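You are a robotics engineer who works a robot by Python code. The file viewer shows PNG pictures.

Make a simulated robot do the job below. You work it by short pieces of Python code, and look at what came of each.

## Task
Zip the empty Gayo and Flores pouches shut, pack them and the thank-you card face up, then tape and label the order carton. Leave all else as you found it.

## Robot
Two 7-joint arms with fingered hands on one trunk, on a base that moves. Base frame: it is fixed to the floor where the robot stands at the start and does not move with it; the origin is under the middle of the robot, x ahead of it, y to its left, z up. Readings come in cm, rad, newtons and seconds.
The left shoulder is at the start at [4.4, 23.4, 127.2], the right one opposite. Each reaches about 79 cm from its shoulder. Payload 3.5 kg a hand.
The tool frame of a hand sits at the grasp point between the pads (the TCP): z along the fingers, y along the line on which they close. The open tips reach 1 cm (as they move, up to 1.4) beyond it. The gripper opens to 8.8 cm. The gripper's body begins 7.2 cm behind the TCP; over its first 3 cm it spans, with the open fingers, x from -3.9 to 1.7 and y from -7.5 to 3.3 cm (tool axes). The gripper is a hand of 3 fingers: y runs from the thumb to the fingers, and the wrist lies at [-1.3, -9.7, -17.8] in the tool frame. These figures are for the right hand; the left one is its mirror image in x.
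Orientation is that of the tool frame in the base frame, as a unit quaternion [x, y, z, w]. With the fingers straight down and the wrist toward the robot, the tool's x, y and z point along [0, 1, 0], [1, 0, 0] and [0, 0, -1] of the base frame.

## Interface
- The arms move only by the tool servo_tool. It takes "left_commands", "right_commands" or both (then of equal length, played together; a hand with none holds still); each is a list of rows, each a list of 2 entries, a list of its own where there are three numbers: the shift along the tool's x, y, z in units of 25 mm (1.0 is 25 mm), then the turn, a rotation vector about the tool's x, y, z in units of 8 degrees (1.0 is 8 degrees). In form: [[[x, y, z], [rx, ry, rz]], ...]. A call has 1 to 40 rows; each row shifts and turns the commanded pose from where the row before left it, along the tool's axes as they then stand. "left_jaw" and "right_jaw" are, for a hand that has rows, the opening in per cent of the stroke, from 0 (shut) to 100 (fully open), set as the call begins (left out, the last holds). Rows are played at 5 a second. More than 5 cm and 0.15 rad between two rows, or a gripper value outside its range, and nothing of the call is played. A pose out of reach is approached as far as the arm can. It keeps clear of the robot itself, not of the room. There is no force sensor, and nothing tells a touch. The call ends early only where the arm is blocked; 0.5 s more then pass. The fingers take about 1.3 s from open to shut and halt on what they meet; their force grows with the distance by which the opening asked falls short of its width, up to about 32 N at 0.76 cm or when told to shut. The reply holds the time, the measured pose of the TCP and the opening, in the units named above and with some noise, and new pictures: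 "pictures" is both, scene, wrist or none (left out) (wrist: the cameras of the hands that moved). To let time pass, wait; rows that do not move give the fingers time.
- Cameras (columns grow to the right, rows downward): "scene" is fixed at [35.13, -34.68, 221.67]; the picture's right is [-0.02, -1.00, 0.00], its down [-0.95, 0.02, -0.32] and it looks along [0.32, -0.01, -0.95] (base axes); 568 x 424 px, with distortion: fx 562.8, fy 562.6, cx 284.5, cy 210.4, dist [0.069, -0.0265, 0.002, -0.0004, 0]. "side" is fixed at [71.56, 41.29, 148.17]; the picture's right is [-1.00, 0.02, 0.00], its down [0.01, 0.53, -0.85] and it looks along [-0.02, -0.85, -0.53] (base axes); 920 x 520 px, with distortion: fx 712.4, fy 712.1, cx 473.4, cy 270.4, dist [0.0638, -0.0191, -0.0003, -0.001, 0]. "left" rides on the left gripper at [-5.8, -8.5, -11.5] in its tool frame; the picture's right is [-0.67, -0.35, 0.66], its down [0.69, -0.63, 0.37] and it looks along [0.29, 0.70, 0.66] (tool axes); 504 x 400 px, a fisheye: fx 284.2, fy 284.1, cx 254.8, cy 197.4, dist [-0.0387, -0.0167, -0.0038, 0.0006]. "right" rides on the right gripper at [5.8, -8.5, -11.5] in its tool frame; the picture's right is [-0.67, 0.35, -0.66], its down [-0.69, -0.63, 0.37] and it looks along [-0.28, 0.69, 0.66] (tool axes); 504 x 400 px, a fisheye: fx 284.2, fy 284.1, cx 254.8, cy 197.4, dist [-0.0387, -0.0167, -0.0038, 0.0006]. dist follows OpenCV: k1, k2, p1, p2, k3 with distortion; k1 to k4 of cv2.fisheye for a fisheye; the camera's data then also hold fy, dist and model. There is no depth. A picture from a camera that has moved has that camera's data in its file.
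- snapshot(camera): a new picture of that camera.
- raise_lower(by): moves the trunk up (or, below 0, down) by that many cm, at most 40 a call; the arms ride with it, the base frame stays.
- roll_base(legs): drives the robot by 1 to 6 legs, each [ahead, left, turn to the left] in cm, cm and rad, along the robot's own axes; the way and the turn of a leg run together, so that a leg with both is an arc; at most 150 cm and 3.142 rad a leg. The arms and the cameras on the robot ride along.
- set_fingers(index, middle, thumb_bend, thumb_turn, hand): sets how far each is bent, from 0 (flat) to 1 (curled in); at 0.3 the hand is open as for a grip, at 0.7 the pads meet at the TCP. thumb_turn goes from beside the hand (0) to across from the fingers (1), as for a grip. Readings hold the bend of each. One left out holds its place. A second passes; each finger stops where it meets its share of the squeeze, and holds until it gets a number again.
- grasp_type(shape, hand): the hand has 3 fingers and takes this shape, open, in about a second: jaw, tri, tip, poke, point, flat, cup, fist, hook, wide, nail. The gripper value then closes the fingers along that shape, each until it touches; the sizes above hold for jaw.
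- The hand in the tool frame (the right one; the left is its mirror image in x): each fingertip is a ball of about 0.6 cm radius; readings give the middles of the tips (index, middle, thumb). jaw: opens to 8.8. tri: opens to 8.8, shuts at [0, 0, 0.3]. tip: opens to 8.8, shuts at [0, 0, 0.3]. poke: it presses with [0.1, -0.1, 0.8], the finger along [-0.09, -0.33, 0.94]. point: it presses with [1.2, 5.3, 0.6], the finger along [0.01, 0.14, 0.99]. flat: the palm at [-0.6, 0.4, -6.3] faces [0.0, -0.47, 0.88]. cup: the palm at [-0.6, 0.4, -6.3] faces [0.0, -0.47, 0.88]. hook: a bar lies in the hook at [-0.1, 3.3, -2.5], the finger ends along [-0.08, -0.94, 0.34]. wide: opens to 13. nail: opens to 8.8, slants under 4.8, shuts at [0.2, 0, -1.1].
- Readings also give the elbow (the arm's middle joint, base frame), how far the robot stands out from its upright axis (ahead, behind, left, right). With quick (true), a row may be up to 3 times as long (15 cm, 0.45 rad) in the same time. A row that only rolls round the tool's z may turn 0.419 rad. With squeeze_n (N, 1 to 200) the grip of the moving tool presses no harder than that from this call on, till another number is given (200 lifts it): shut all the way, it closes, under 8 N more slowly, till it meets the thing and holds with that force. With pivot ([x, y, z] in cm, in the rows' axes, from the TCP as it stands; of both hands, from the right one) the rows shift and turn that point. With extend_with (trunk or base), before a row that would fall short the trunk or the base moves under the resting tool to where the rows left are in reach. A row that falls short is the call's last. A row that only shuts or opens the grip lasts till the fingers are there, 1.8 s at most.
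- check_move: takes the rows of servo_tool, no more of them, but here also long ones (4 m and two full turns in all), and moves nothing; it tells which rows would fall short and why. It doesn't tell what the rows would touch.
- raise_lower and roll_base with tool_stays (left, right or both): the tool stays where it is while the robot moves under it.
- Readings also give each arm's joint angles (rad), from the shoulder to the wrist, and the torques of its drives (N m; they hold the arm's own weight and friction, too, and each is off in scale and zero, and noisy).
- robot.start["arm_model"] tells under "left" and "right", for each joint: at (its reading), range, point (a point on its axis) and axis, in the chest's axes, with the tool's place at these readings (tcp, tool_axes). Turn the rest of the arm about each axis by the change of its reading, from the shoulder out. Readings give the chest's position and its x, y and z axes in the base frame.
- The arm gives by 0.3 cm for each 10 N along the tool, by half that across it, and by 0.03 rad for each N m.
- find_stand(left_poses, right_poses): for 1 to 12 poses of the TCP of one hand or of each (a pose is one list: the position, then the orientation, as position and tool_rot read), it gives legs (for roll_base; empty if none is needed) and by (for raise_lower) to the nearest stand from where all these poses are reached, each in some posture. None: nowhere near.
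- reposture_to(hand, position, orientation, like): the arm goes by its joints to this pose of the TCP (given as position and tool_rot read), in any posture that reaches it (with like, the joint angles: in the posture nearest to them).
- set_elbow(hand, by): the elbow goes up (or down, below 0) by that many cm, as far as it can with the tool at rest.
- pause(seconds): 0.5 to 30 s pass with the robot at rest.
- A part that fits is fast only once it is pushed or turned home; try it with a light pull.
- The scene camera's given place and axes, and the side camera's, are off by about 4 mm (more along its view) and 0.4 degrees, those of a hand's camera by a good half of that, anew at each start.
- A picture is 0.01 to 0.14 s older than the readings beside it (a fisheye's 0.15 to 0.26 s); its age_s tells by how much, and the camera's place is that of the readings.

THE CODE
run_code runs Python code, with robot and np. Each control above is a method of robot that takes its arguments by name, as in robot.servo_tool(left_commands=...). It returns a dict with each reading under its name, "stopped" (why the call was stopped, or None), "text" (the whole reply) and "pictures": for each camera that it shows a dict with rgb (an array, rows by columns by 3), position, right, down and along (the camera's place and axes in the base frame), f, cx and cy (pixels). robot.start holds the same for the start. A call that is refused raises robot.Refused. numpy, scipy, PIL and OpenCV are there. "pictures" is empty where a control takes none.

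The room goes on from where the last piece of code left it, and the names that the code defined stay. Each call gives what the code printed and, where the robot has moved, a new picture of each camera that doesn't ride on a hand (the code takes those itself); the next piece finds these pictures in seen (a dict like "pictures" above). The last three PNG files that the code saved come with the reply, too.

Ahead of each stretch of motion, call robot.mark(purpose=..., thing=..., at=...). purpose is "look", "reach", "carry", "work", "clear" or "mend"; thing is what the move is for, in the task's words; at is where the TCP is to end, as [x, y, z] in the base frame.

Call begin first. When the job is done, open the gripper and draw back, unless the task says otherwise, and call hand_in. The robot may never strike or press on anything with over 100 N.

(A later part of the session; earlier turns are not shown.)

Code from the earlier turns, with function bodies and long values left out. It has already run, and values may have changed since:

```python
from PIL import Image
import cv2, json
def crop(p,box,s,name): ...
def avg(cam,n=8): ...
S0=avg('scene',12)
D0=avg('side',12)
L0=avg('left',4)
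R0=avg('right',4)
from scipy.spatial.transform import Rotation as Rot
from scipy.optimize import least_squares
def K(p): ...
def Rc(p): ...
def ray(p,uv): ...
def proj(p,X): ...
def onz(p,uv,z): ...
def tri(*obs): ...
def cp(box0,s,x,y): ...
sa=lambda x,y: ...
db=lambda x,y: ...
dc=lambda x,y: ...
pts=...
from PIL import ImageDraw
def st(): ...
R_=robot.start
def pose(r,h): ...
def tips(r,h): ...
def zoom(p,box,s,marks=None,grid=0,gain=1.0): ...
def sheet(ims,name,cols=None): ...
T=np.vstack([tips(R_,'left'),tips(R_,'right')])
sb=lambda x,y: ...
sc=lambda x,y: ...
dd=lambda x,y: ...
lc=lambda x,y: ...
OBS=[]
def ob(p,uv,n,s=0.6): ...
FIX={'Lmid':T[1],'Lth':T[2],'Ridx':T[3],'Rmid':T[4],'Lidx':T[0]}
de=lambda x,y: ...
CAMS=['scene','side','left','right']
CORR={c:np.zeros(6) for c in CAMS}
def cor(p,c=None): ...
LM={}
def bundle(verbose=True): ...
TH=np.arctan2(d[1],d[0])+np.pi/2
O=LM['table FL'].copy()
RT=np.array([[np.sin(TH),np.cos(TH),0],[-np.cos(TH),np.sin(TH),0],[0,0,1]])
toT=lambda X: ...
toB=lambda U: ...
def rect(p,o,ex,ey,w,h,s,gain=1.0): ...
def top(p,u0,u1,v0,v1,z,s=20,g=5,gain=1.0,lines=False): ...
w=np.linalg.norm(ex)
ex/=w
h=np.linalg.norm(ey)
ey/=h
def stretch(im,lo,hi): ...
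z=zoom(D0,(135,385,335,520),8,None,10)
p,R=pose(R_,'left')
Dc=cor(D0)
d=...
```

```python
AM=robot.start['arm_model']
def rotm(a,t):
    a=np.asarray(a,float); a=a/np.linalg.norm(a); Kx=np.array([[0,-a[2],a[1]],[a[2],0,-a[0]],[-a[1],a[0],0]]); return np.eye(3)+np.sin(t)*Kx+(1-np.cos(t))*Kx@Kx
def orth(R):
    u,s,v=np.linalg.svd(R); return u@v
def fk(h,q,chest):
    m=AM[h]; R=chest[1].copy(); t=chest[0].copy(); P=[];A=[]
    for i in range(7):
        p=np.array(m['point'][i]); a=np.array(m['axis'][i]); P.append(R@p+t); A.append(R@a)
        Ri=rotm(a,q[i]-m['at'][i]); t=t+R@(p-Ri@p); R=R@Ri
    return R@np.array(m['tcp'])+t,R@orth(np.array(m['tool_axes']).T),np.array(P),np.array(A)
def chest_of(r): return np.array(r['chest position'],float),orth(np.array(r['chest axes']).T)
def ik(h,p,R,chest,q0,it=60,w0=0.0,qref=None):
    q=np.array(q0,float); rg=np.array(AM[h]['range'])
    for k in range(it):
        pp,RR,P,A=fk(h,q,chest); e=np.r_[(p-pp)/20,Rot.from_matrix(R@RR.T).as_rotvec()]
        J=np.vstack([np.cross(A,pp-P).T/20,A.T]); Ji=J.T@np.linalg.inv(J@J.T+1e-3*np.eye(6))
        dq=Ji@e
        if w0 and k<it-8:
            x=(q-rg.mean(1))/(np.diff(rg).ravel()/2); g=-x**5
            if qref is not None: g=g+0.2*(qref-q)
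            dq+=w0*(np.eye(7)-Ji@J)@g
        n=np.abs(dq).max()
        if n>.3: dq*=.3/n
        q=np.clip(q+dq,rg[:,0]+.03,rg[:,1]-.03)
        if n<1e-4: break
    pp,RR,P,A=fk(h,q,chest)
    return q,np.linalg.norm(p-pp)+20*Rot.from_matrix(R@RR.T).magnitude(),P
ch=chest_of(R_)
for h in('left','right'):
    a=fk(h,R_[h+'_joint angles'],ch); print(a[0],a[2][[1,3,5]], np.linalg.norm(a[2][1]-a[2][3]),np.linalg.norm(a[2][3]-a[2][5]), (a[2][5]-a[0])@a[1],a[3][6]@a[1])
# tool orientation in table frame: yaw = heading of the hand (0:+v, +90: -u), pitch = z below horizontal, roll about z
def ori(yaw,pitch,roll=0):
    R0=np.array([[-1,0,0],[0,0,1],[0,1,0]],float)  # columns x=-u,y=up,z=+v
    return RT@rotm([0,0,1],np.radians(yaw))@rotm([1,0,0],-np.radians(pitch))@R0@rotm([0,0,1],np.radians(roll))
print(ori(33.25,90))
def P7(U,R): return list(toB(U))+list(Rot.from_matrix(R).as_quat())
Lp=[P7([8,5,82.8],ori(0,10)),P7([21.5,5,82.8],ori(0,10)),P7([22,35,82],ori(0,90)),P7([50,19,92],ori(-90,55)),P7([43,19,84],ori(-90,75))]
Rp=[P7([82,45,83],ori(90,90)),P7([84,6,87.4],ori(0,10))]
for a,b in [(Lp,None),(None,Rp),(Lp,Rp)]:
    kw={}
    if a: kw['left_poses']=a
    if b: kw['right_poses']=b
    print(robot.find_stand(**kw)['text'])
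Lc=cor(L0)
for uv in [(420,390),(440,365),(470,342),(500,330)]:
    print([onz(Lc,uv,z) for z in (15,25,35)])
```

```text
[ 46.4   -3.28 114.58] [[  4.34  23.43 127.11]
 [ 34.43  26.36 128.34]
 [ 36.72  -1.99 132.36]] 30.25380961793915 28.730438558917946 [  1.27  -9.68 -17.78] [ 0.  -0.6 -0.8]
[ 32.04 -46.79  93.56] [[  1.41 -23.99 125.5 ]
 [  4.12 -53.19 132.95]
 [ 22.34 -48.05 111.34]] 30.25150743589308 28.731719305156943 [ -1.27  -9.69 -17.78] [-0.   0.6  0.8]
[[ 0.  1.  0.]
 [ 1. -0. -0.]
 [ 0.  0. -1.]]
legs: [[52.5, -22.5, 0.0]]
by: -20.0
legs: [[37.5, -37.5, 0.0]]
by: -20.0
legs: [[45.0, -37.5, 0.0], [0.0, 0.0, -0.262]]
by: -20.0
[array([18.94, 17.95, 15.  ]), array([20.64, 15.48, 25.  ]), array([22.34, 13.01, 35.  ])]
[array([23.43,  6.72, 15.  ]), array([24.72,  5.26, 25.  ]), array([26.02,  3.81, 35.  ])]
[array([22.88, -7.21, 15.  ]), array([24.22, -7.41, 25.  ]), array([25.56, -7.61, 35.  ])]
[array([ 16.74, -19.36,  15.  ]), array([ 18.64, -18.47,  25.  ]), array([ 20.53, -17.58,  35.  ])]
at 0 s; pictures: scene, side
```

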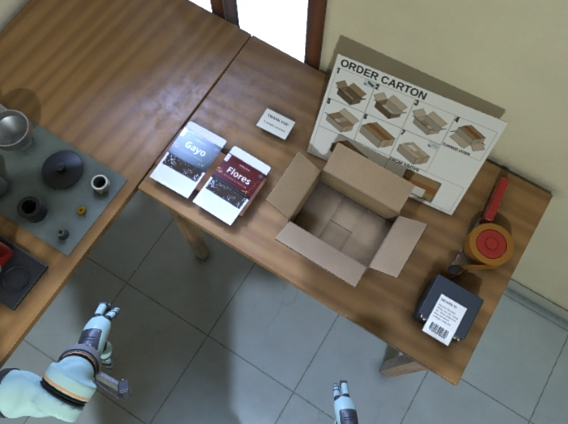

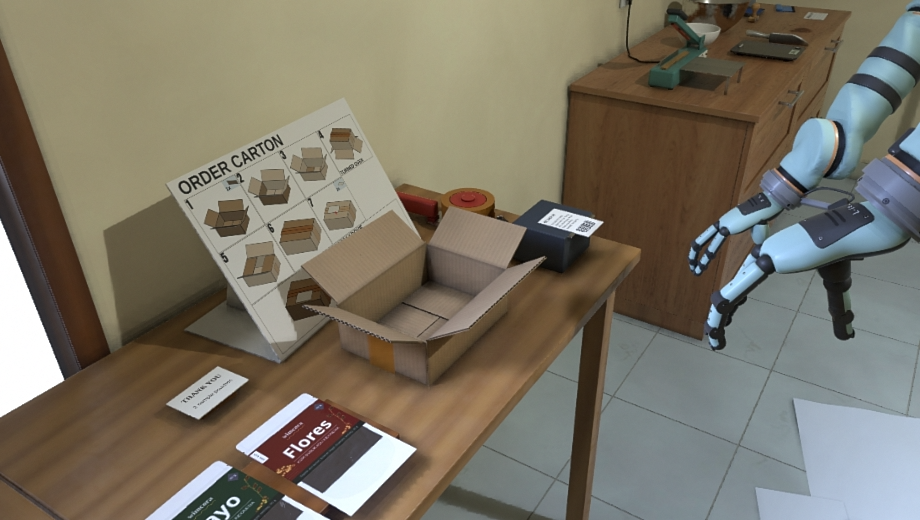

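```python
from scipy.spatial.transform import Slerp
def chest_at(u,v,hd=0,dz=0,bow=0.045):
    Rz=rotm([0,0,1],TH+np.radians(hd)); return toB([u,v,125.33+dz])+Rz@np.array([-1.5,0,0]),Rz@rotm([0,1,0],bow)
def follow(h,poses,chest,q0,n=12,verbose=True,w0=.15):
    q=np.array(q0); p0,R0,_,_=fk(h,q,chest); out=[]
    for name,p,R in poses:
        sl=Slerp([0,1],Rot.from_matrix([R0,R])); mx=0; me=0; mn6=9
        for t in np.linspace(0,1,n+1)[1:]:
            q2,e,P=ik(h,p0+(p-p0)*t,sl(t).as_matrix(),chest,q,it=16,w0=w0); mx=max(mx,np.abs(q2-q).max()); me=max(me,e); q=q2; mn6=min(mn6,abs(q[5]))
        if verbose: print('%-10s'%name,q,'err %.1f/%.1f step %.2f min6 %.2f'%(e,me,mx,mn6),'elb',toT(P[3]).round(0),'wr',toT(P[5]).round(0))
        p0,R0=p,R; out.append(q)
    return out
for (u,v,dz) in [(42,-33,-12),(42,-33,0)]:
    C=chest_at(u,v,0,dz); print('stand',u,v,dz)
    Ls=[('pre',toB([21.5,-2,84]),ori(0,10)),('pick',toB([21.5,5,82.8]),ori(0,10)),('lift',toB([23,3,95]),ori(-20,5)),('hold',toB([35,10,105]),ori(-90,0)),('place',toB([52,19,95]),ori(-90,55)),('low',toB([44,19,84]),ori(-90,75)),('up',toB([44,19,100]),ori(-90,75)),('pre2',toB([8,-2,86]),ori(0,10)),('pick2',toB([8,5,82.8]),ori(0,10)),('hold',toB([35,10,105]),ori(-90,0)),('card',toB([22,35,82]),ori(0,90)),('cardin',toB([52,19,83]),ori(0,90))]
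    follow('left',Ls,C,R_['left_joint angles'])
    Rs=[('pre',toB([62,10,110]),ori(90,0)),('zip0',toB([51,5,105]),ori(90,0)),('zip1',toB([51,15,105]),ori(90,0))]
    follow('right',Rs,C,R_['right_joint angles'])
```

```text
stand 42 -33 -12
pre        [-0.01  0.85 -1.18  1.98 -1.35 -1.75  2.63] err 0.0/0.0 step 0.46 min6 1.73 elb [ -3. -31.  91.] wr [ 20. -21.  78.]
pick       [-0.02  0.7  -0.92  1.82 -1.51 -1.43  2.62] err 0.0/0.0 step 0.06 min6 1.43 elb [  0. -31.  89.] wr [ 20. -14.  76.]
lift       [ 0.03  1.06 -0.91  2.22 -1.54 -1.24  2.68] err 0.0/0.0 step 0.04 min6 1.24 elb [ -7. -29.  96.] wr [ 15. -14.  87.]
hold       [ 1.38  1.04 -1.83  1.7  -1.6  -1.69  2.97] err 27.3/27.3 step 0.17 min6 1.15 elb [ -1.  -5. 114.] wr [16. 10. 97.]
place      [ 1.99  0.33 -2.43  1.23 -1.61 -1.05  2.97] err 30.1/30.1 step 0.09 min6 1.05 elb [ 22.   0. 124.] wr [ 35.  19. 106.]
low        [ 1.95  0.25 -2.54  1.27 -1.67 -0.89  2.97] err 31.9/31.9 step 0.03 min6 0.89 elb [ 24.   0. 122.] wr [ 34.  17. 101.]
up         [ 2.36  0.37 -2.54  1.49 -1.67 -0.98  2.97] err 39.8/39.8 step 0.04 min6 0.89 elb [ 24.  -6. 134.] wr [ 36.  15. 118.]
pre2       [-0.26  1.14 -0.84  1.99 -1.37 -1.68  2.97] err 0.3/29.5 step 0.60 min6 0.21 elb [ -9. -36.  99.] wr [  7. -21.  80.]
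pick2      [-0.15  0.93 -0.71  1.75 -1.53 -1.42  2.97] err 0.4/0.4 step 0.06 min6 1.42 elb [ -5. -34.  94.] wr [  7. -14.  76.]
hold       [ 1.38  1.04 -1.83  1.7  -1.61 -1.69  2.97] err 27.4/27.4 step 0.17 min6 1.38 elb [ -1.  -5. 114.] wr [16. 10. 97.]
card       [ 1.88  0.32 -2.54  0.99  0.23  0.23  2.9 ] err 26.6/26.6 step 1.08 min6 0.08 elb [ 22.   1. 120.] wr [ 30.  23. 104.]
cardin     [ 2.53 -0.37 -2.54  1.33  0.94  0.26  2.97] err 29.4/32.3 step 0.17 min6 0.04 elb [ 43. -14. 126.] wr [ 56.   2. 107.]
pre        [-1.12  2.41  1.09  1.88 -1.07 -2.35  2.97] err 63.0/63.0 step 1.08 min6 0.19 elb [ 87. -15. 127.] wr [ 71.   6. 117.]
zip0       [-1.12  2.54  1.37  2.17 -1.17 -2.83  2.97] err 79.0/85.4 step 0.30 min6 2.45 elb [ 84. -13. 128.] wr [ 59.  -1. 120.]
zip1       [-1.12  2.54  1.69  2.2  -1.22 -2.83  2.97] err 97.5/97.5 step 0.03 min6 2.83 elb [ 84. -13. 129.] wr [ 56.  -5. 128.]
stand 42 -33 0
pre        [-0.06  0.56 -1.08  1.4  -1.51 -1.82  2.97] err 1.1/1.1 step 0.42 min6 1.68 elb [  4. -32.  98.] wr [ 20. -21.  78.]
pick       [ 0.06  0.46 -0.99  1.21 -1.56 -1.69  2.97] err 2.2/2.2 step 0.03 min6 1.69 elb [  7. -28.  97.] wr [ 20. -14.  76.]
lift       [ 0.14  0.89 -1.16  1.76 -1.59 -1.56  2.97] err 0.5/1.8 step 0.06 min6 1.56 elb [ -4. -26. 104.] wr [ 15. -14.  87.]
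hold       [ 1.17  0.82 -1.87  1.38 -1.6  -1.92  2.97] err 28.8/28.8 step 0.11 min6 1.54 elb [  3.  -4. 118.] wr [16. 10. 97.]
place      [ 1.68  0.19 -2.45  0.95 -1.63 -1.08  2.97] err 28.4/28.4 step 0.08 min6 1.08 elb [ 24.   1. 126.] wr [ 35.  19. 106.]
low        [ 1.61  0.13 -2.54  0.92 -1.73 -0.86  2.97] err 31.3/31.3 step 0.03 min6 0.86 elb [ 25.   1. 123.] wr [ 34.  18. 102.]
up         [ 2.06  0.29 -2.54  1.35 -1.67 -0.9   2.97] err 33.2/33.2 step 0.05 min6 0.86 elb [ 24.  -1. 138.] wr [ 35.  17. 117.]
pre2       [-0.19  0.8  -0.86  1.44 -1.55 -1.75  2.97] err 7.0/22.1 step 0.38 min6 0.38 elb [ -2. -35. 103.] wr [  7. -21.  80.]
pick2      [ 0.01  0.67 -0.86  1.14 -1.57 -1.7   2.97] err 9.1/9.1 step 0.03 min6 1.70 elb [  1. -30. 100.] wr [  7. -14.  77.]
hold       [ 1.17  0.83 -1.87  1.38 -1.6  -1.92  2.97] err 28.8/28.8 step 0.12 min6 1.68 elb [  3.  -4. 118.] wr [16. 10. 97.]
card       [ 1.25  0.16 -2.54  0.13 -0.42  0.44  2.97] err 5.0/27.2 step 1.07 min6 0.01 elb [ 20.  -2. 112.] wr [ 22.  24. 101.]
cardin     [ 1.47 -0.11 -2.06  0.79 -2.33  0.94 -1.66] err 0.0/154.0 step 2.53 min6 0.51 elb [ 31.  -3. 118.] wr [ 51.   9. 101.]
pre        [ 0.43  0.73 -0.4   1.3  -0.62  1.75  0.81] err 0.0/0.0 step 0.58 min6 0.02 elb [ 84. -17. 105.] wr [ 80.  11. 100.]
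zip0       [ 0.33  0.59 -0.55  1.48 -0.61  1.51  0.71] err 0.0/0.0 step 0.03 min6 1.51 elb [ 81. -19. 101.] wr [69.  6. 95.]
zip1       [ 0.67  0.48 -0.64  0.94 -0.63  1.78  0.6 ] err 0.0/0.0 step 0.06 min6 1.52 elb [ 76. -10. 105.] wr [69. 16. 95.]
at 0 s; pictures: none, as the robot has not moved
```

```python
rng=np.random.default_rng(0)
def sols(h,p,R,C,n=40):
    rg=np.array(AM[h]['range']); out=[]
    for i in range(n):
        q0=rng.uniform(rg[:,0],rg[:,1])*.8; q0[:4]=np.array([.4,.8,-.6,1.5])+rng.normal(0,.3,4)
        q,e,P=ik(h,p,R,C,q0,it=80,w0=.2)
        if e<.2:
            m=np.min(np.minimum(q-rg[:,0],rg[:,1]-q))
            if not any(np.abs(q[4:]-o[1][4:]).max()<.9 for o in out): out.append((m,q,toT(P[3])))
    return sorted(out,key=lambda o:-o[0])
C=chest_at(42,-33,0,-12)
for name,p,R in Ls:
    print(name)
    for m,q,e in sols('left',p,R,C,16): print('   %.2f'%m,q,e.round(0))
```

```text
pre
   0.54 [-0.25  0.71 -0.88  1.97  0.66  1.42 -1.34] [ -0. -37.  90.]
   0.39 [-0.17  0.77 -0.99  1.98 -1.55 -1.54  2.61] [ -1. -35.  90.]
pick
   0.54 [-0.38  0.13 -0.28  1.8   0.1   0.81 -0.52] [ 15. -41.  85.]
   0.38 [-0.04  0.68 -0.9   1.82 -1.54 -1.4   2.62] [  0. -31.  88.]
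lift
   0.31 [-0.4   0.38 -0.24  2.2   0.02  0.53 -0.02] [  8. -42.  87.]
   0.29 [-0.    1.03 -0.86  2.22  0.91  1.19 -1.12] [ -7. -30.  96.]
   0.29 [ 0.16  1.12 -1.06  2.23 -1.43 -1.38  2.69] [ -8. -26.  98.]
   0.22 [-0.44 -0.18  0.08  2.2   2.39 -0.84 -1.81] [ 23. -42.  85.]
   0.03 [ 1.18  1.02 -2.31  2.22 -0.42 -2.63 -2.97] [ -3.  -8. 108.]
hold
   0.90 [ 0.59  0.7  -0.61  1.62 -0.29  1.17  0.9 ] [  1. -13.  94.]
   0.88 [ 1.08  0.99 -1.42  1.63 -1.94 -1.45 -2.08] [ -2.  -7. 107.]
   0.26 [ 0.45 -0.04  0.22  1.61  2.61 -1.69 -0.67] [ 20. -16.  87.]
place
   0.91 [ 1.44  0.51 -1.47  1.14 -0.39  0.74  1.38] [ 14.   1. 111.]
   0.74 [ 1.1   0.34 -0.78  1.13 -1.44  1.05  1.76] [ 15.  -2. 102.]
   0.53 [ 0.97  0.13 -0.37  1.12  1.93 -1.38 -0.65] [20. -4. 97.]
low
   0.94 [ 1.4   0.55 -1.63  1.11 -0.7   0.78  1.54] [ 12.   1. 110.]
   0.63 [ 0.9   0.23 -0.47  1.1   1.8  -1.51 -0.63] [16. -5. 96.]
   0.28 [ 1.72  0.41 -2.29  1.11 -2.36 -0.8  -1.8 ] [ 18.   2. 117.]
up
   1.05 [ 1.64  0.71 -1.52  1.3  -0.84  0.92  1.83] [ 10.   0. 119.]
   0.75 [ 1.13  0.35 -0.44  1.28  1.99 -1.69 -0.23] [ 15.  -1. 103.]
   0.26 [ 2.07  0.56 -2.31  1.29 -2.4  -0.9  -1.52] [ 17.  -1. 128.]
   0.09 [ 1.16 -0.31  0.56  1.28  2.5   2.64  0.91] [ 31.  -5. 101.]
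pre2
   0.54 [-0.61  0.15  0.13  1.97 -0.29  0.83  0.15] [ 14. -48.  88.]
   0.54 [-0.51  0.86 -0.43  1.97  0.64  1.27 -0.85] [ -4. -43.  95.]
   0.11 [-0.62  0.38 -0.03  1.97 -2.58 -0.87 -2.89] [  8. -48.  90.]
   0.07 [ 0.47  1.27 -1.8   2.   -0.65 -2.48 -2.93] [-10. -22. 103.]
   0.03 [-0.36  1.06 -0.69  1.98 -1.51 -1.54  2.97] [ -7. -38.  98.]
pick2
   0.76 [-0.05  1.02 -0.89  1.76  0.84  1.58 -1.07] [ -7. -31.  95.]
   0.63 [-0.38  0.23  0.06  1.74 -0.13  0.83 -0.01] [ 11. -41.  86.]
   0.08 [-0.17 -0.32  0.67  1.75  2.52 -1.15 -1.88] [ 25. -35.  84.]
hold
   0.90 [ 0.6   0.71 -0.63  1.62 -0.27  1.17  0.88] [  1. -13.  95.]
   0.88 [ 1.07  0.99 -1.4   1.63 -1.96 -1.44 -2.07] [ -2.  -7. 107.]
   0.26 [ 0.45 -0.04  0.22  1.61  2.61 -1.69 -0.67] [ 20. -16.  87.]
card
   0.78 [ 1.13  0.51 -0.9   0.82  1.08 -1.06  0.85] [ 11.  -1. 104.]
   0.50 [ 1.47  0.58 -1.84  0.82 -1.85  0.66 -2.51] [ 12.   1. 112.]
   0.19 [ 1.39 -0.21  1.62  0.82  1.94  0.97  2.38] [ 28.  -2. 105.]
cardin
   0.48 [ 1.81  0.08 -2.    1.18 -2.2   1.05 -1.64] [ 29.  -0. 117.]
   0.42 [ 1.11  0.02 -0.98  1.18  0.83 -1.73  1.72] [25. -4. 99.]
   0.25 [ 0.96 -0.12 -0.72  1.17  2.62  1.77 -2.71] [27. -7. 96.]
at 0 s; pictures: none, as the robot has not moved
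```

```python
sheet([top(S0,-35,20,-50,20,79.9,12,gain=1.5),top(L0,-45,20,-50,20,79.9,12,gain=1.5)],'a.png')
Sc=cor(S0)
print('leg feet',toT(onz(Sc,(205,258),0)),toT(onz(Sc,(384,368),0)))
print('red',[toT(onz(Lc,(205,295),z)) for z in (80,90,100)])
```

```text
leg feet [6.56 3.87 0.  ] [87.94  4.48  0.  ]
red [array([-19.  , -30.99,  80.  ]), array([ -6.53, -32.17,  90.  ]), array([  5.94, -33.35, 100.  ])]
at 0 s; pictures: a.png
```

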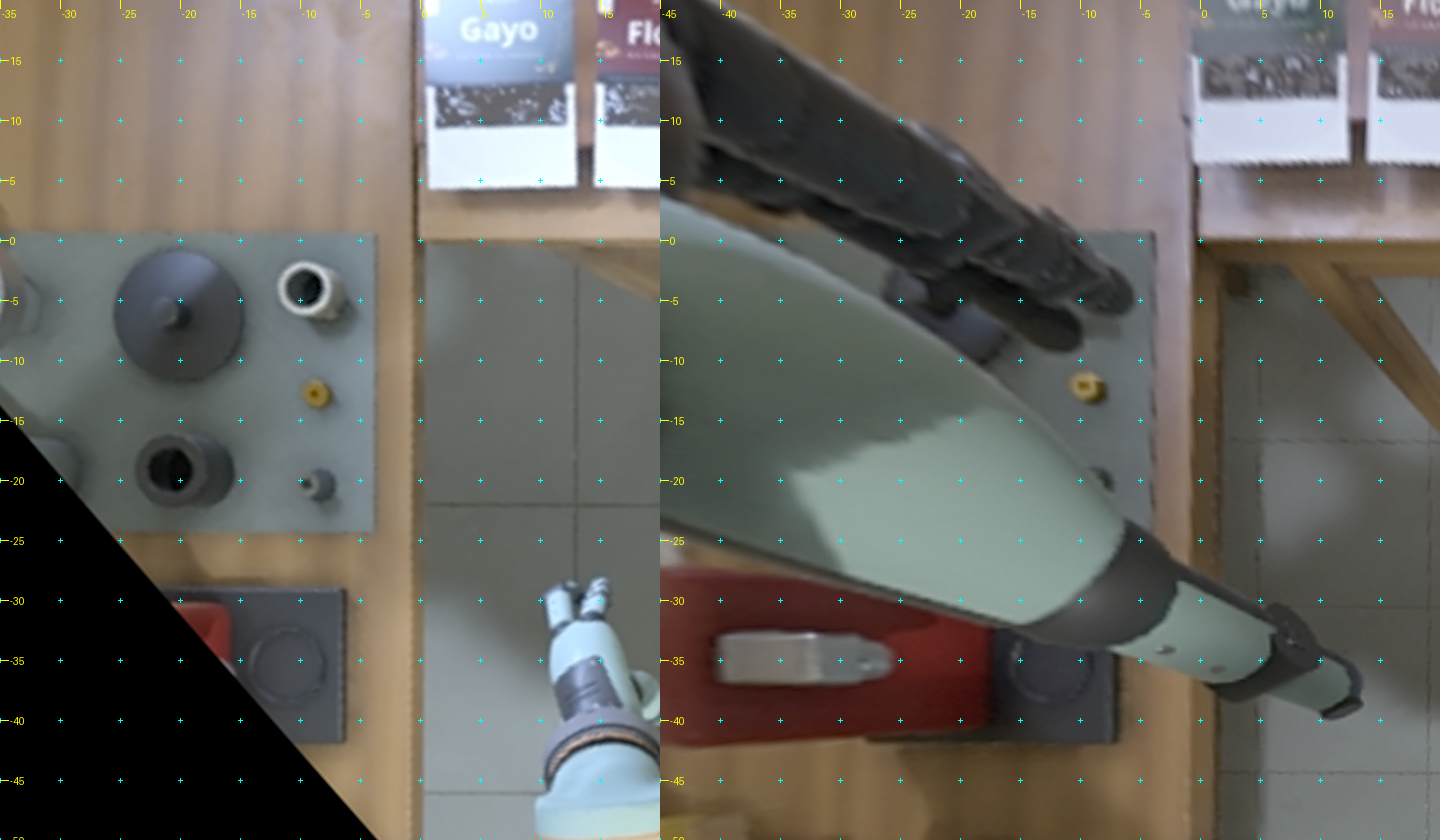

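```python
LAST=R_
def rep(r,hs=('left','right')):
    global LAST
    LAST=r
    print('t %.1f stopped:'%r['time_s'],r['stopped'])
    for h in hs:
        p,R=pose(r,h); z=RT.T@R[:,2]; y=RT.T@R[:,1]
        print(' ',h,'tcp',toT(p),'z',z,'y',y,'w',r[h+'_width'],'bend',r[h+'_bend'],'\n     q',np.array(r[h+'_joint angles']),'elb',toT(r[h+'_elbow']).round(0))
def base_leg(u,v,hd=0):
    x,y,a=LAST['robot x, y, heading']; t=toB([u,v,0]); d=rotm([0,0,1],-a)@(t-[x,y,0]); w=TH+np.radians(hd)-a
    s=1 if abs(w)<1e-4 else (w/2)/np.sin(w/2)
    d=rotm([0,0,1],-w/2)@d*s; return [float(d[0]),float(d[1]),float(w)]
def mark(p,t,U): robot.mark(purpose=p,thing=t,at=[round(float(x),1) for x in toB(U)])
leg=base_leg(50,-33); print(leg)
mark('reach','Flores pouch',[21.5,5,82.8])
r=robot.roll_base(legs=[leg]); rep(r); print(r['text']); x,y,a=r['robot x, y, heading']; print(toT([x,y,0]),np.degrees(a-TH))
```

```text
[39.43099129200644, -10.608149322053924, -0.5853758776168415]
t 3.1 stopped: None
  left tcp [ 54.29  13.29 114.46] z [-0. -0. -1.] y [ 0.  1. -0.] w 8.74 bend [0.3, 0.3, 0.3, 0.97] 
     q [ 1.58  0.5  -1.13  1.78  1.69 -2.09  2.22] elb [ 24.   1. 129.]
  right tcp [97.59 -1.24 93.34] z [-0.   -0.01 -1.  ] y [ 0.    1.   -0.01] w 8.76 bend [0.3, 0.3, 0.3, 0.97] 
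     q [-0.45  1.89 -0.3   2.07  0.44 -0.32  1.54] elb [104. -30. 133.]
time_s: 3.1
left_position: [70.73, -49.91, 114.46]
left_tool_rot: [0.881, 0.473, 0.0, -0.002]
left_width: 8.74
left_shape: jaw
left_bend: [0.3, 0.3, 0.3, 0.97]
left_fingertips: [[-0.51, 4.9, 0.23], [0.96, 5.02, 0.35], [-0.03, -5.09, 0.07]]
left_joint angles: [1.581, 0.504, -1.127, 1.78, 1.688, -2.087, 2.218]
left_joint torques: [13.87, 2.98, 5.94, -0.31, -0.25, -0.31, 0.1]
left_elbow: [77.36, -18.1, 128.65]
right_position: [34.84, -78.15, 93.34]
right_tool_rot: [0.881, 0.473, 0.0, -0.003]
right_width: 8.76
right_shape: jaw
right_bend: [0.3, 0.3, 0.3, 0.97]
right_fingertips: [[0.47, 4.94, 0.12], [-0.92, 5.03, 0.3], [-0.07, -4.95, 0.08]]
right_joint angles: [-0.45, 1.892, -0.305, 2.073, 0.443, -0.323, 1.541]
right_joint torques: [3.08, 9.43, 4.14, 0.16, -0.08, -0.03, 0.06]
right_elbow: [7.57, -67.86, 132.9]
trunk travel left (down, up): [-32.9, 12.5]
robot x, y, heading: [33.83, -21.24, -0.589]
stands out: [53.1, 26.4, 32.1, 60.0]
chest position: [32.61, -20.7, 125.44]
chest axes: [[0.8323, -0.5524, -0.0456], [0.5531, 0.8331, 0.002], [0.0369, -0.0269, 0.999]]
[ 50.55 -33.29   0.  ] -0.4941258145592853
at 3 s; pictures: scene, side
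```

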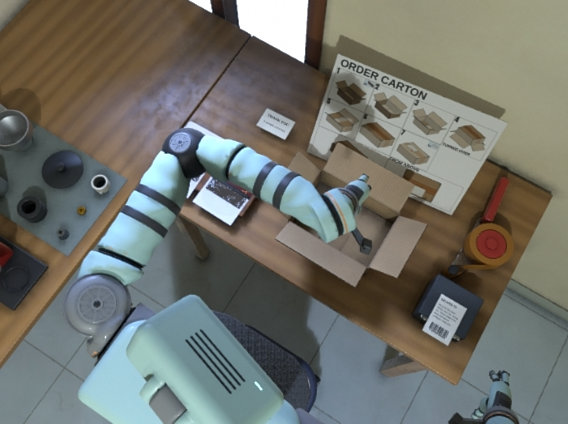

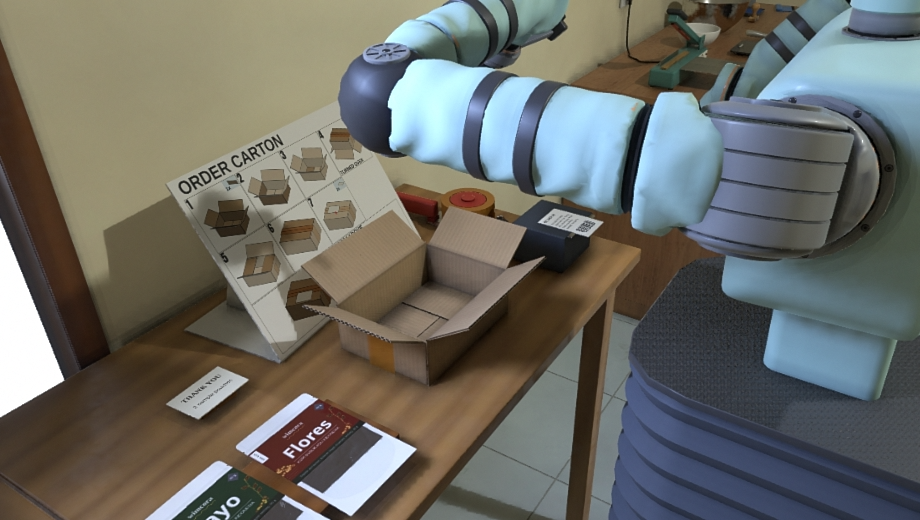

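```python
def snap(cam,n=4):
    p=avg(cam,n); p['cam']=cam; return p
S1=snap('scene');D1=snap('side');L1=snap('left');R1=snap('right')
sheet([zoom(L1,(0,0,504,400),3,proj(cor(L1),np.array(list(LM.values()))),50,1.2)],'a.png')
sheet([zoom(R1,(0,0,504,400),3,proj(cor(R1),np.array(list(LM.values()))),50,1.2)],'b.png')
Dc=cor(D1);Sc=cor(S1)
for z in (80,90,100):
    print(z,'side',toT(onz(Dc,[(700,259),(682,266),(633,335),(628,355),(645,378),(920,487)],z))[:,:2].round(0).tolist())
    print(z,'scene',toT(onz(Sc,[(222,312),(240,318),(305,360),(319,377),(300,410)],z))[:,:2].round(0).tolist())
```

```text
80 side [[96.0, -11.0], [92.0, -9.0], [68.0, -9.0], [62.0, -11.0], [59.0, -15.0], [57.0, -49.0]]
80 scene [[38.0, -16.0], [42.0, -15.0], [61.0, -15.0], [66.0, -16.0], [66.0, -25.0]]
90 side [[79.0, -15.0], [75.0, -13.0], [54.0, -13.0], [50.0, -14.0], [47.0, -18.0], [46.0, -47.0]]
90 scene [[39.0, -16.0], [44.0, -15.0], [61.0, -15.0], [66.0, -17.0], [66.0, -25.0]]
100 side [[62.0, -18.0], [59.0, -17.0], [41.0, -17.0], [38.0, -18.0], [35.0, -21.0], [34.0, -46.0]]
100 scene [[41.0, -17.0], [45.0, -16.0], [61.0, -16.0], [65.0, -17.0], [65.0, -25.0]]
at 3 s; pictures: a.png, b.png
```

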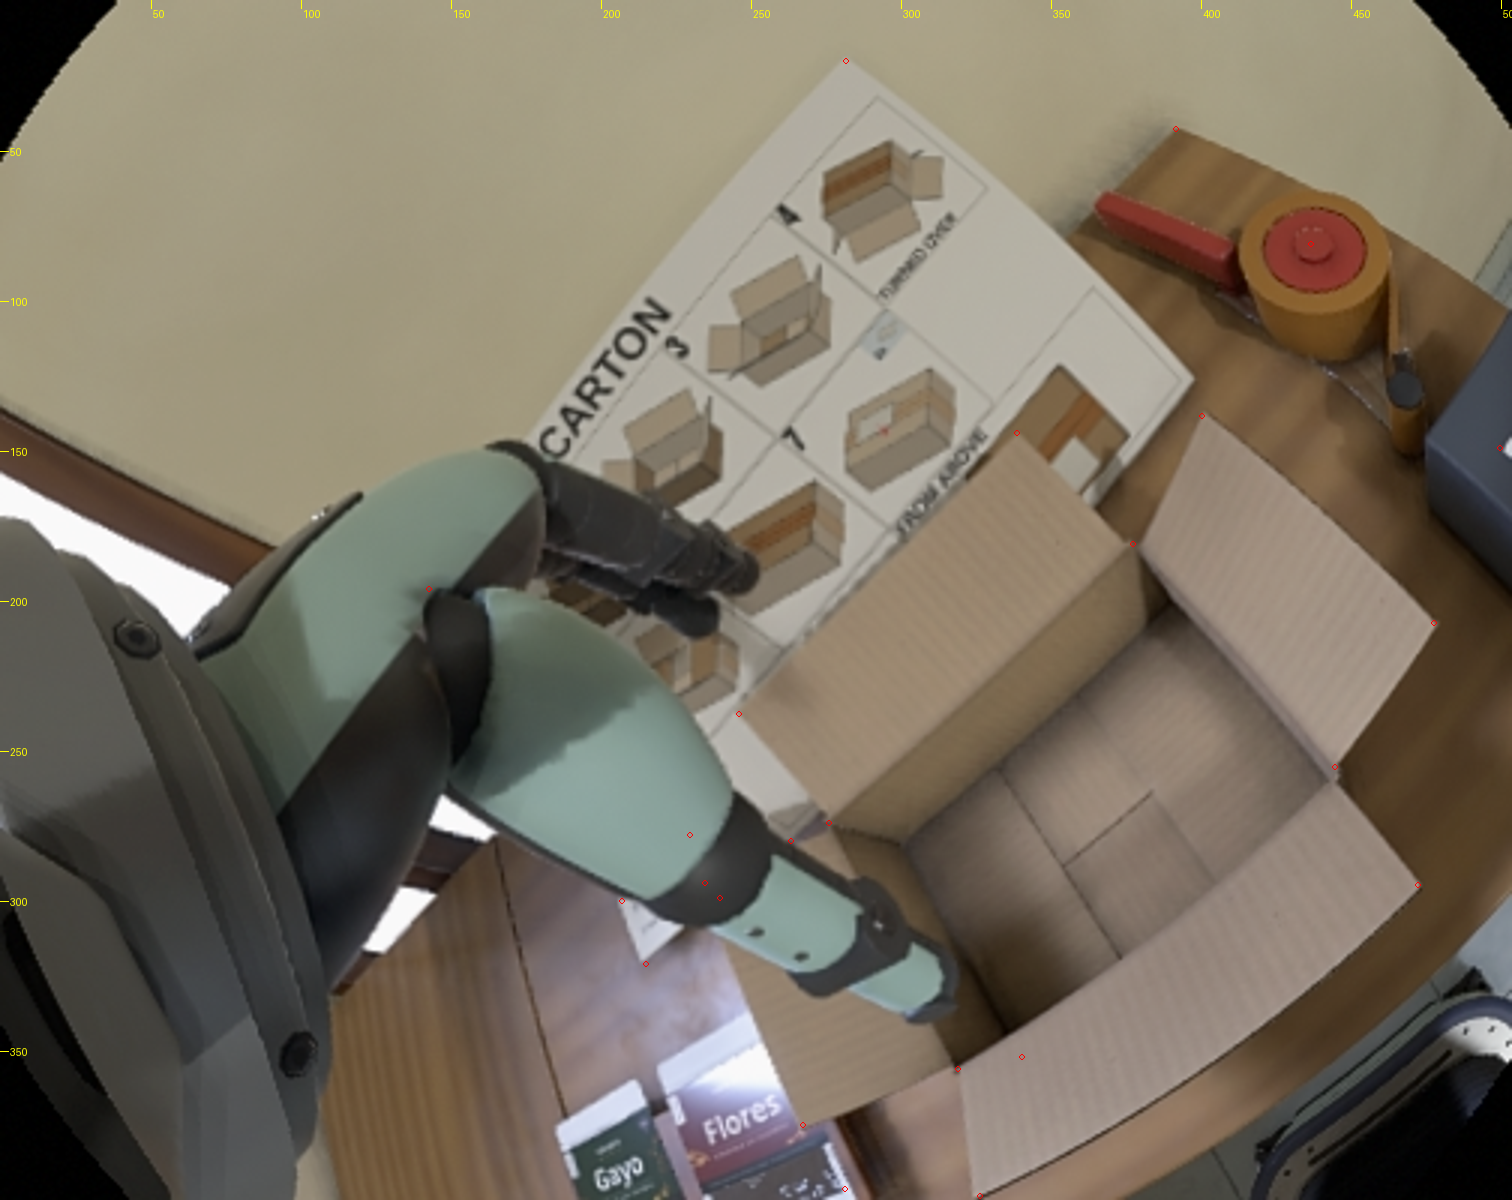

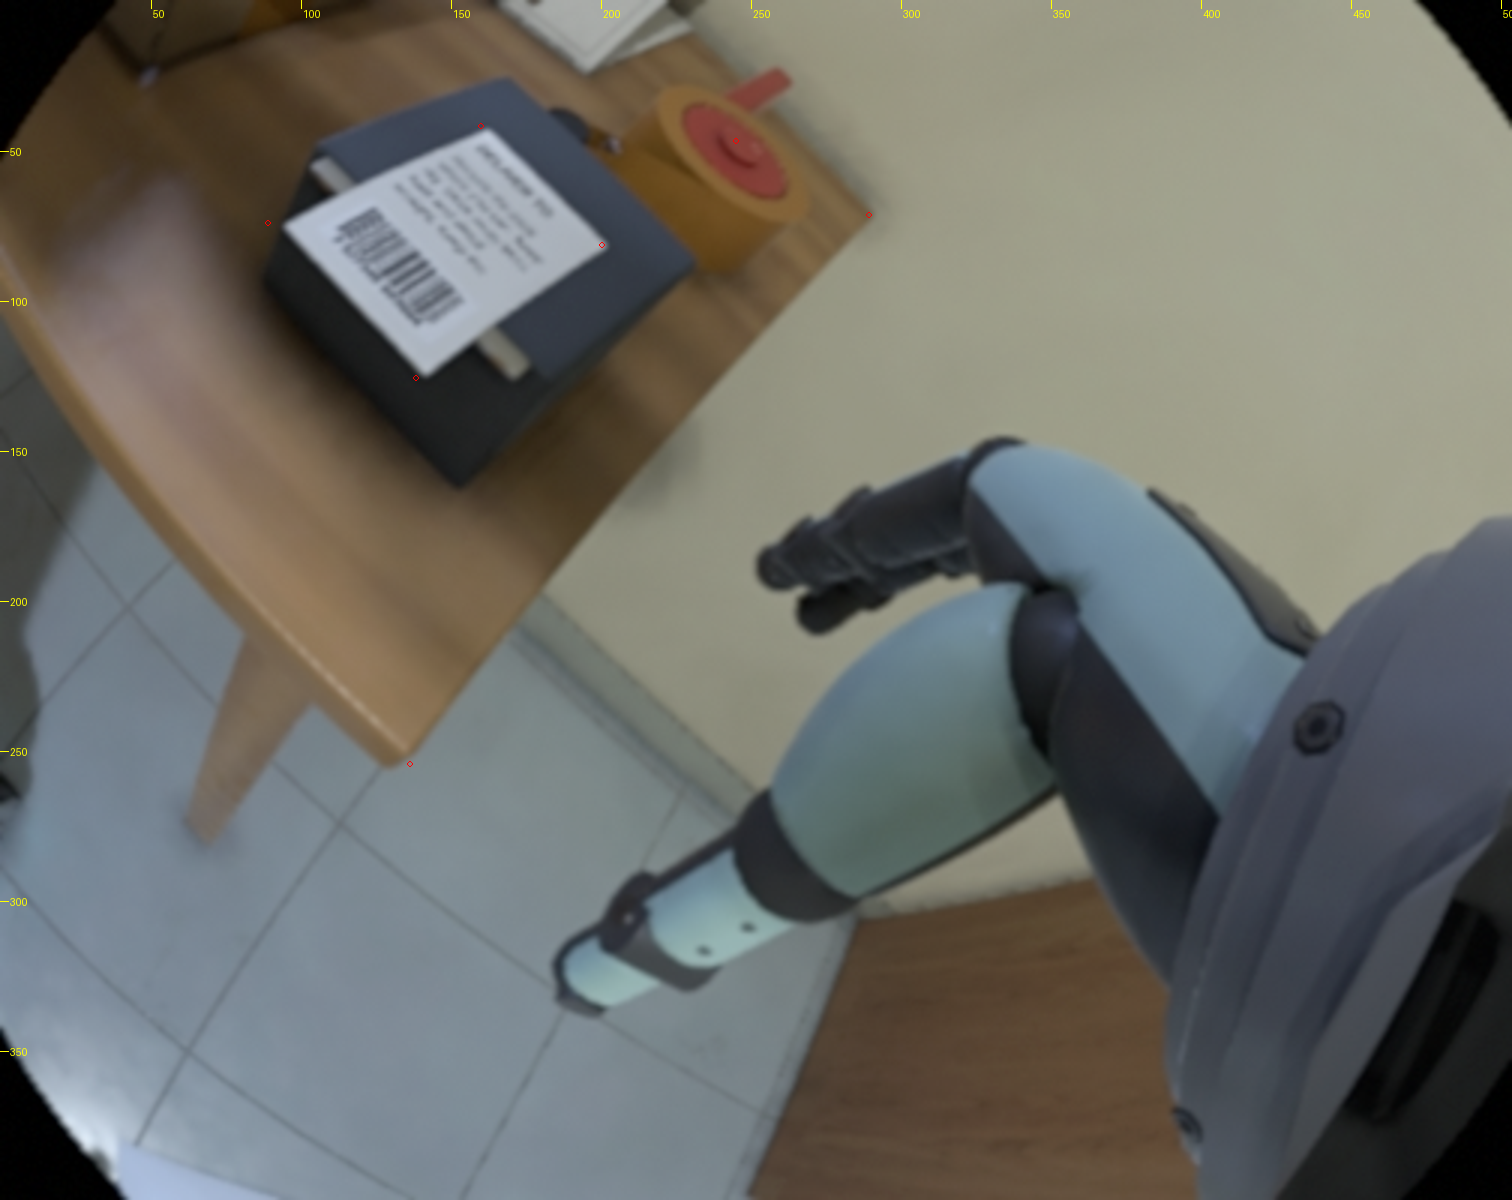

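```python
L1=snap('left',10);R1=snap('right',10)
sheet([zoom(L1,(355,35,504,170),10,None,10,1.5)],'a.png')
sheet([zoom(R1,(30,0,300,170),6,None,10,1.4)],'b.png')
```

```text
at 3 s; pictures: a.png, b.png
```

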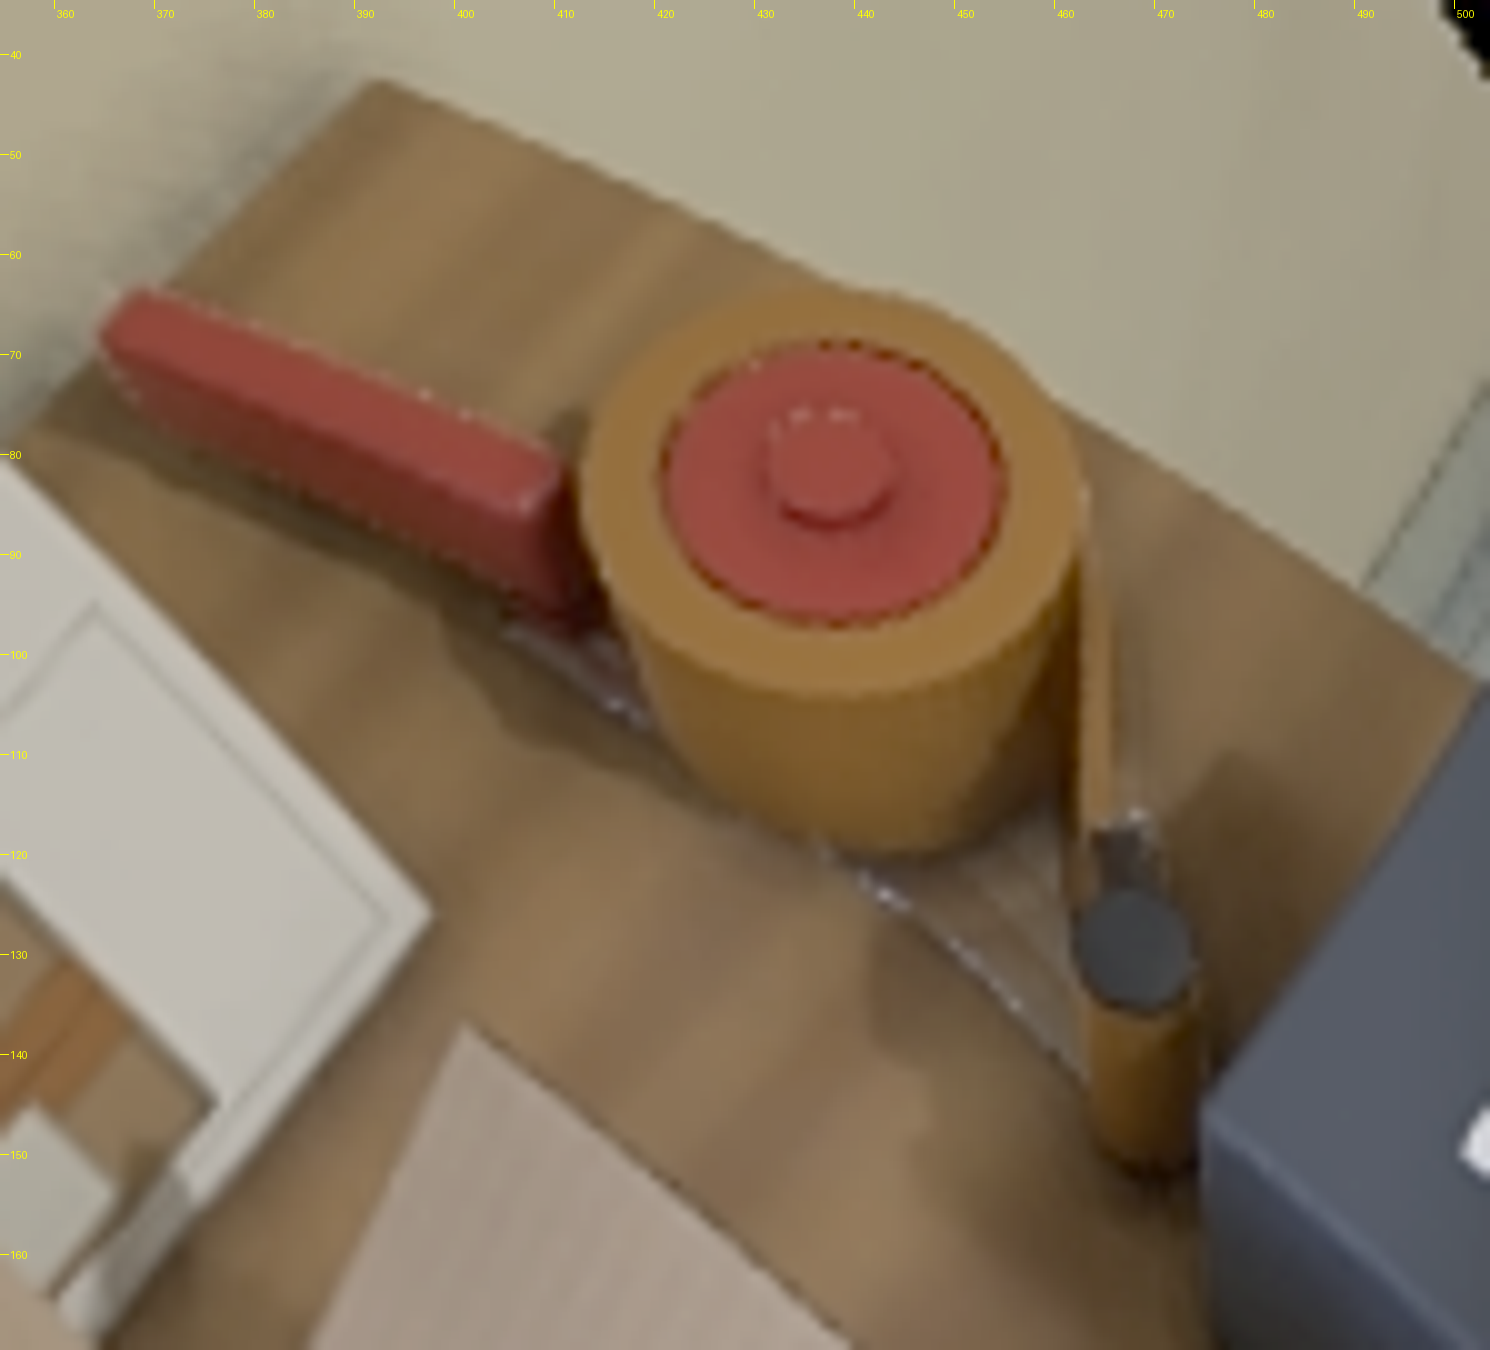

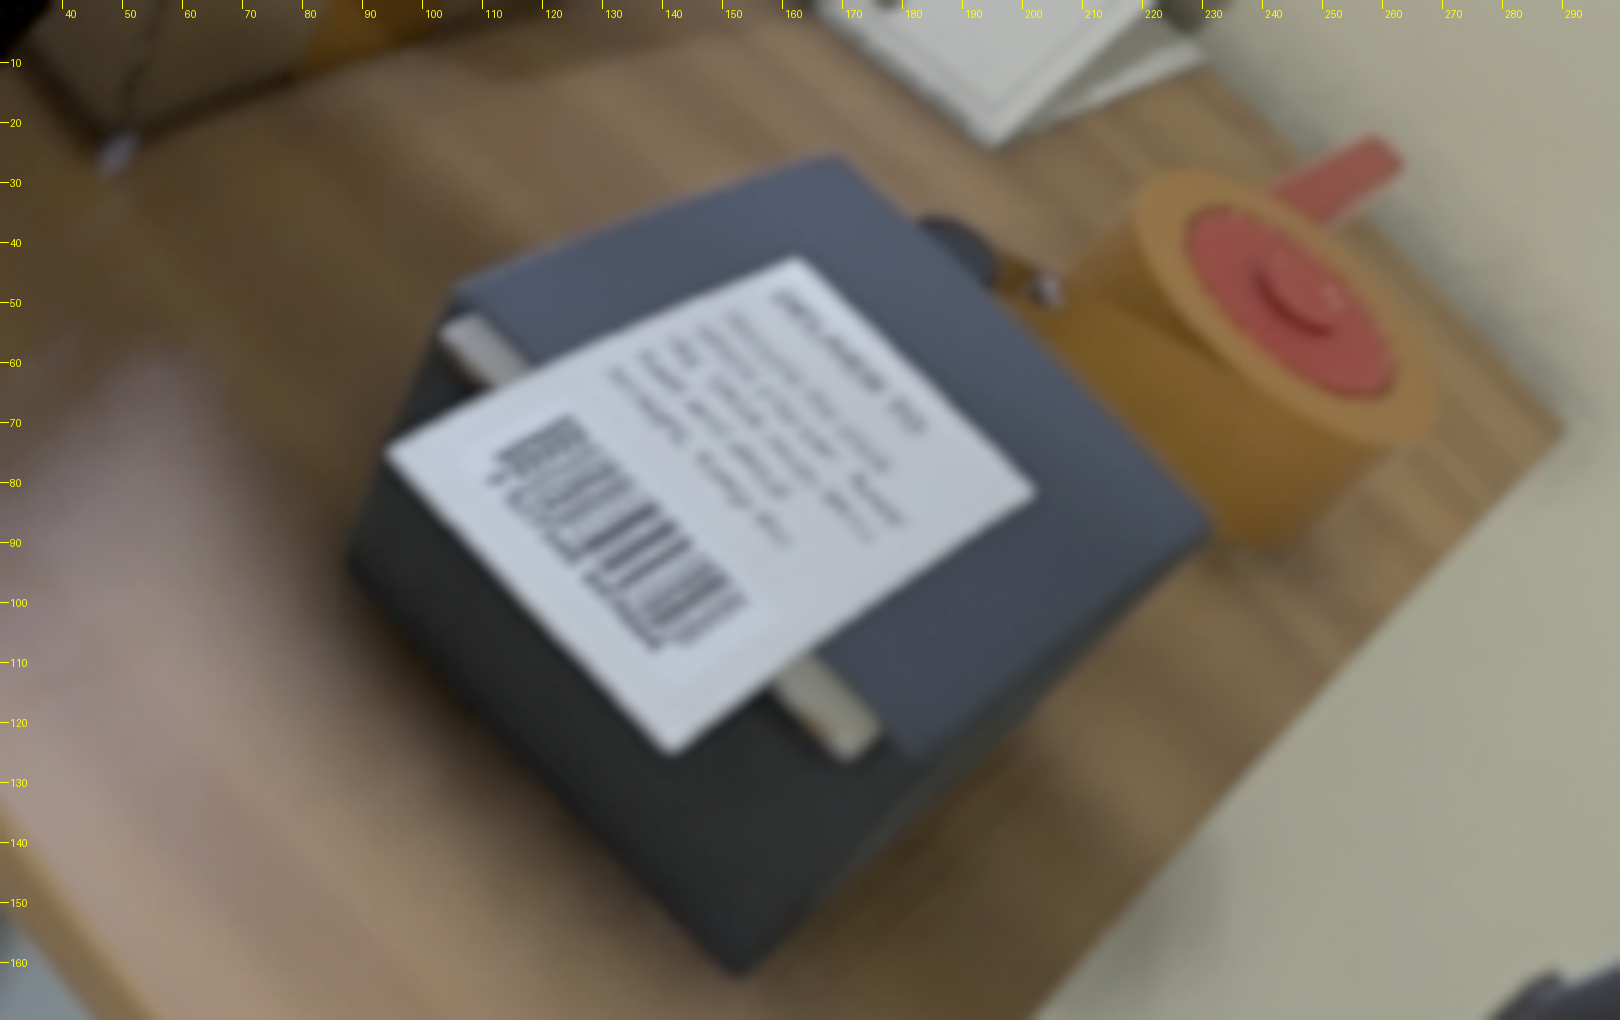

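```python
la=lambda x,y:cp((355,35),10,x,y); ra=lambda x,y:cp((30,0),6,x,y); l3=lambda x,y:cp((0,0),3,x,y)
ob(L1,la(380,77),'table BR',.6); ob(L1,la(830,466),'roll',.7); ob(L1,la(465,1022),'flapR B',.8)
for k,c in [('sign TR',(849,57)),('flapB R',(1019,430)),('flapB L',(740,711)),('flapR F',(1437,623)),('flapF R',(1421,886)),('flapF L',(979,1198)),('flapL F',(804,1126)),('box rim FL',(958,1069)),('box rim BL',(831,824)),('box rim BR',(1135,545)),('box rim FR',(1336,776)),('card BL',(643,964))]: ob(L1,l3(*c),k,.9)
for k,c in [('label FL',(383,453)),('label FR',(670,758)),('label BR',(1039,491)),('label BL',(797,255)),('table BR',(1568,430)),('roll',(1306,282))]: ob(R1,ra(*c),k,.7)
ob(R1,l3(400,760),'table FR',2.0)
ob(L1,la(434,912),'sign BR',.6); ob(R1,ra(993,149),'sign BR',.8); ob(S0,sc(374,405),'sign BR',.6)
ob(L1,la(1134,950),'roller',.6); ob(S0,sc(387,836),'roller',.6); ob(R1,ra(945,256),'roller',2)
ob(L1,la(1137,818),'blade',.8); ob(R1,ra(1045,292),'blade',.8); ob(D0,dd(848,325),'blade',1.0)
ob(L1,la(122,312),'h end',.8); ob(R1,ra(1390,150),'h end',.8); ob(S0,sc(803,108),'h end',.8)
ob(L1,la(540,484),'h root',.8); ob(S0,sc(672,433),'h root',.8); ob(D0,dd(392,226),'h root',1.0)
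ob(L1,la(1203,1108),'pr BL',.8); ob(R1,ra(836,152),'pr BL',.8); ob(S0,sc(270,871),'pr BL',.8)
ob(R1,ra(1217,522),'pr BR',.8); ob(S0,sc(630,1082),'pr BR',.8); ob(D0,dd(1134,207),'pr BR',.8)
bundle()
for k in LM: print(k,toT(LM[k]))
```

```text
scene [ 0.18  0.37 -0.22] [-0.48  0.26  0.36]
side [-0.    0.01 -0.46] [ 0.04 -0.05  0.01]
left [ 0.14  0.05 -0.37] [0.09 0.17 0.04]
right [-0.07  0.08 -0.21] [-0.05 -0.06 -0.09]
[('scene', 'table FR', array([-1.1,  0.2])), ('scene', 'box rim FR', array([-1.3,  0.2])), ('left', 'box rim FL', array([ 1.1, -0.2])), ('right', 'table FR', array([ 3.1, -0.1])), ('right', 'roller', array([1.2, 0.3]))]
box foot FL [40.36 11.07 80.37]
box rim BL [40.66 27.27 88.26]
box rim BR [63.12 27.11 88.19]
box rim FL [40.51 11.26 88.05]
box rim FR [62.89 11.18 88.18]
card BL [17.51 31.63 81.97]
card BR [26.63 32.21 81.87]
card TL [17.21 37.81 81.93]
card TR [26.34 38.24 81.97]
fl BL [15.5   3.95 82.82]
fl BR [27.66  3.72 82.74]
fl win BL [16.35  8.93 82.8 ]
fl win BR [27.07  8.66 82.77]
flapB L [41.02 34.18 92.62]
flapB R [62.93 34.25 92.61]
flapF L [40.87  4.42 92.65]
flapF R [62.6   4.36 92.74]
flapL B [33.8  27.18 92.09]
flapL F [33.71 11.89 92.27]
flapR B [69.87 26.84 92.35]
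flapR F [69.83 11.47 92.43]
ga BL [ 1.95  3.81 82.86]
ga BR [14.24  3.97 82.97]
ga win BL [ 2.66  8.65 82.98]
ga win BR [13.28  8.91 82.93]
label BL [80.92 15.13 87.46]
label BR [87.61 15.04 87.51]
label FL [80.99  4.97 87.33]
label FR [87.65  4.92 87.38]
roll [86.   33.28 85.89]
sign BL [33.13 33.1  80.23]
sign TL [ 31.69  47.94 106.29]
sign TR [ 73.45  52.05 106.21]
table BR [94.94 56.2  79.79]
table FL [-0.03  0.16 79.94]
table FR [94.74 -0.2  79.76]
blade [83.05 23.91 85.39]
h end [81.98 51.81 84.23]
h root [83.01 39.29 84.38]
pr BL [78.44 19.16 87.13]
pr BR [90.06 18.92 87.31]
roller [81.04 22.65 85.07]
sign BR [74.98 37.26 80.14]
at 3 s; pictures: none, as the robot has not moved
```

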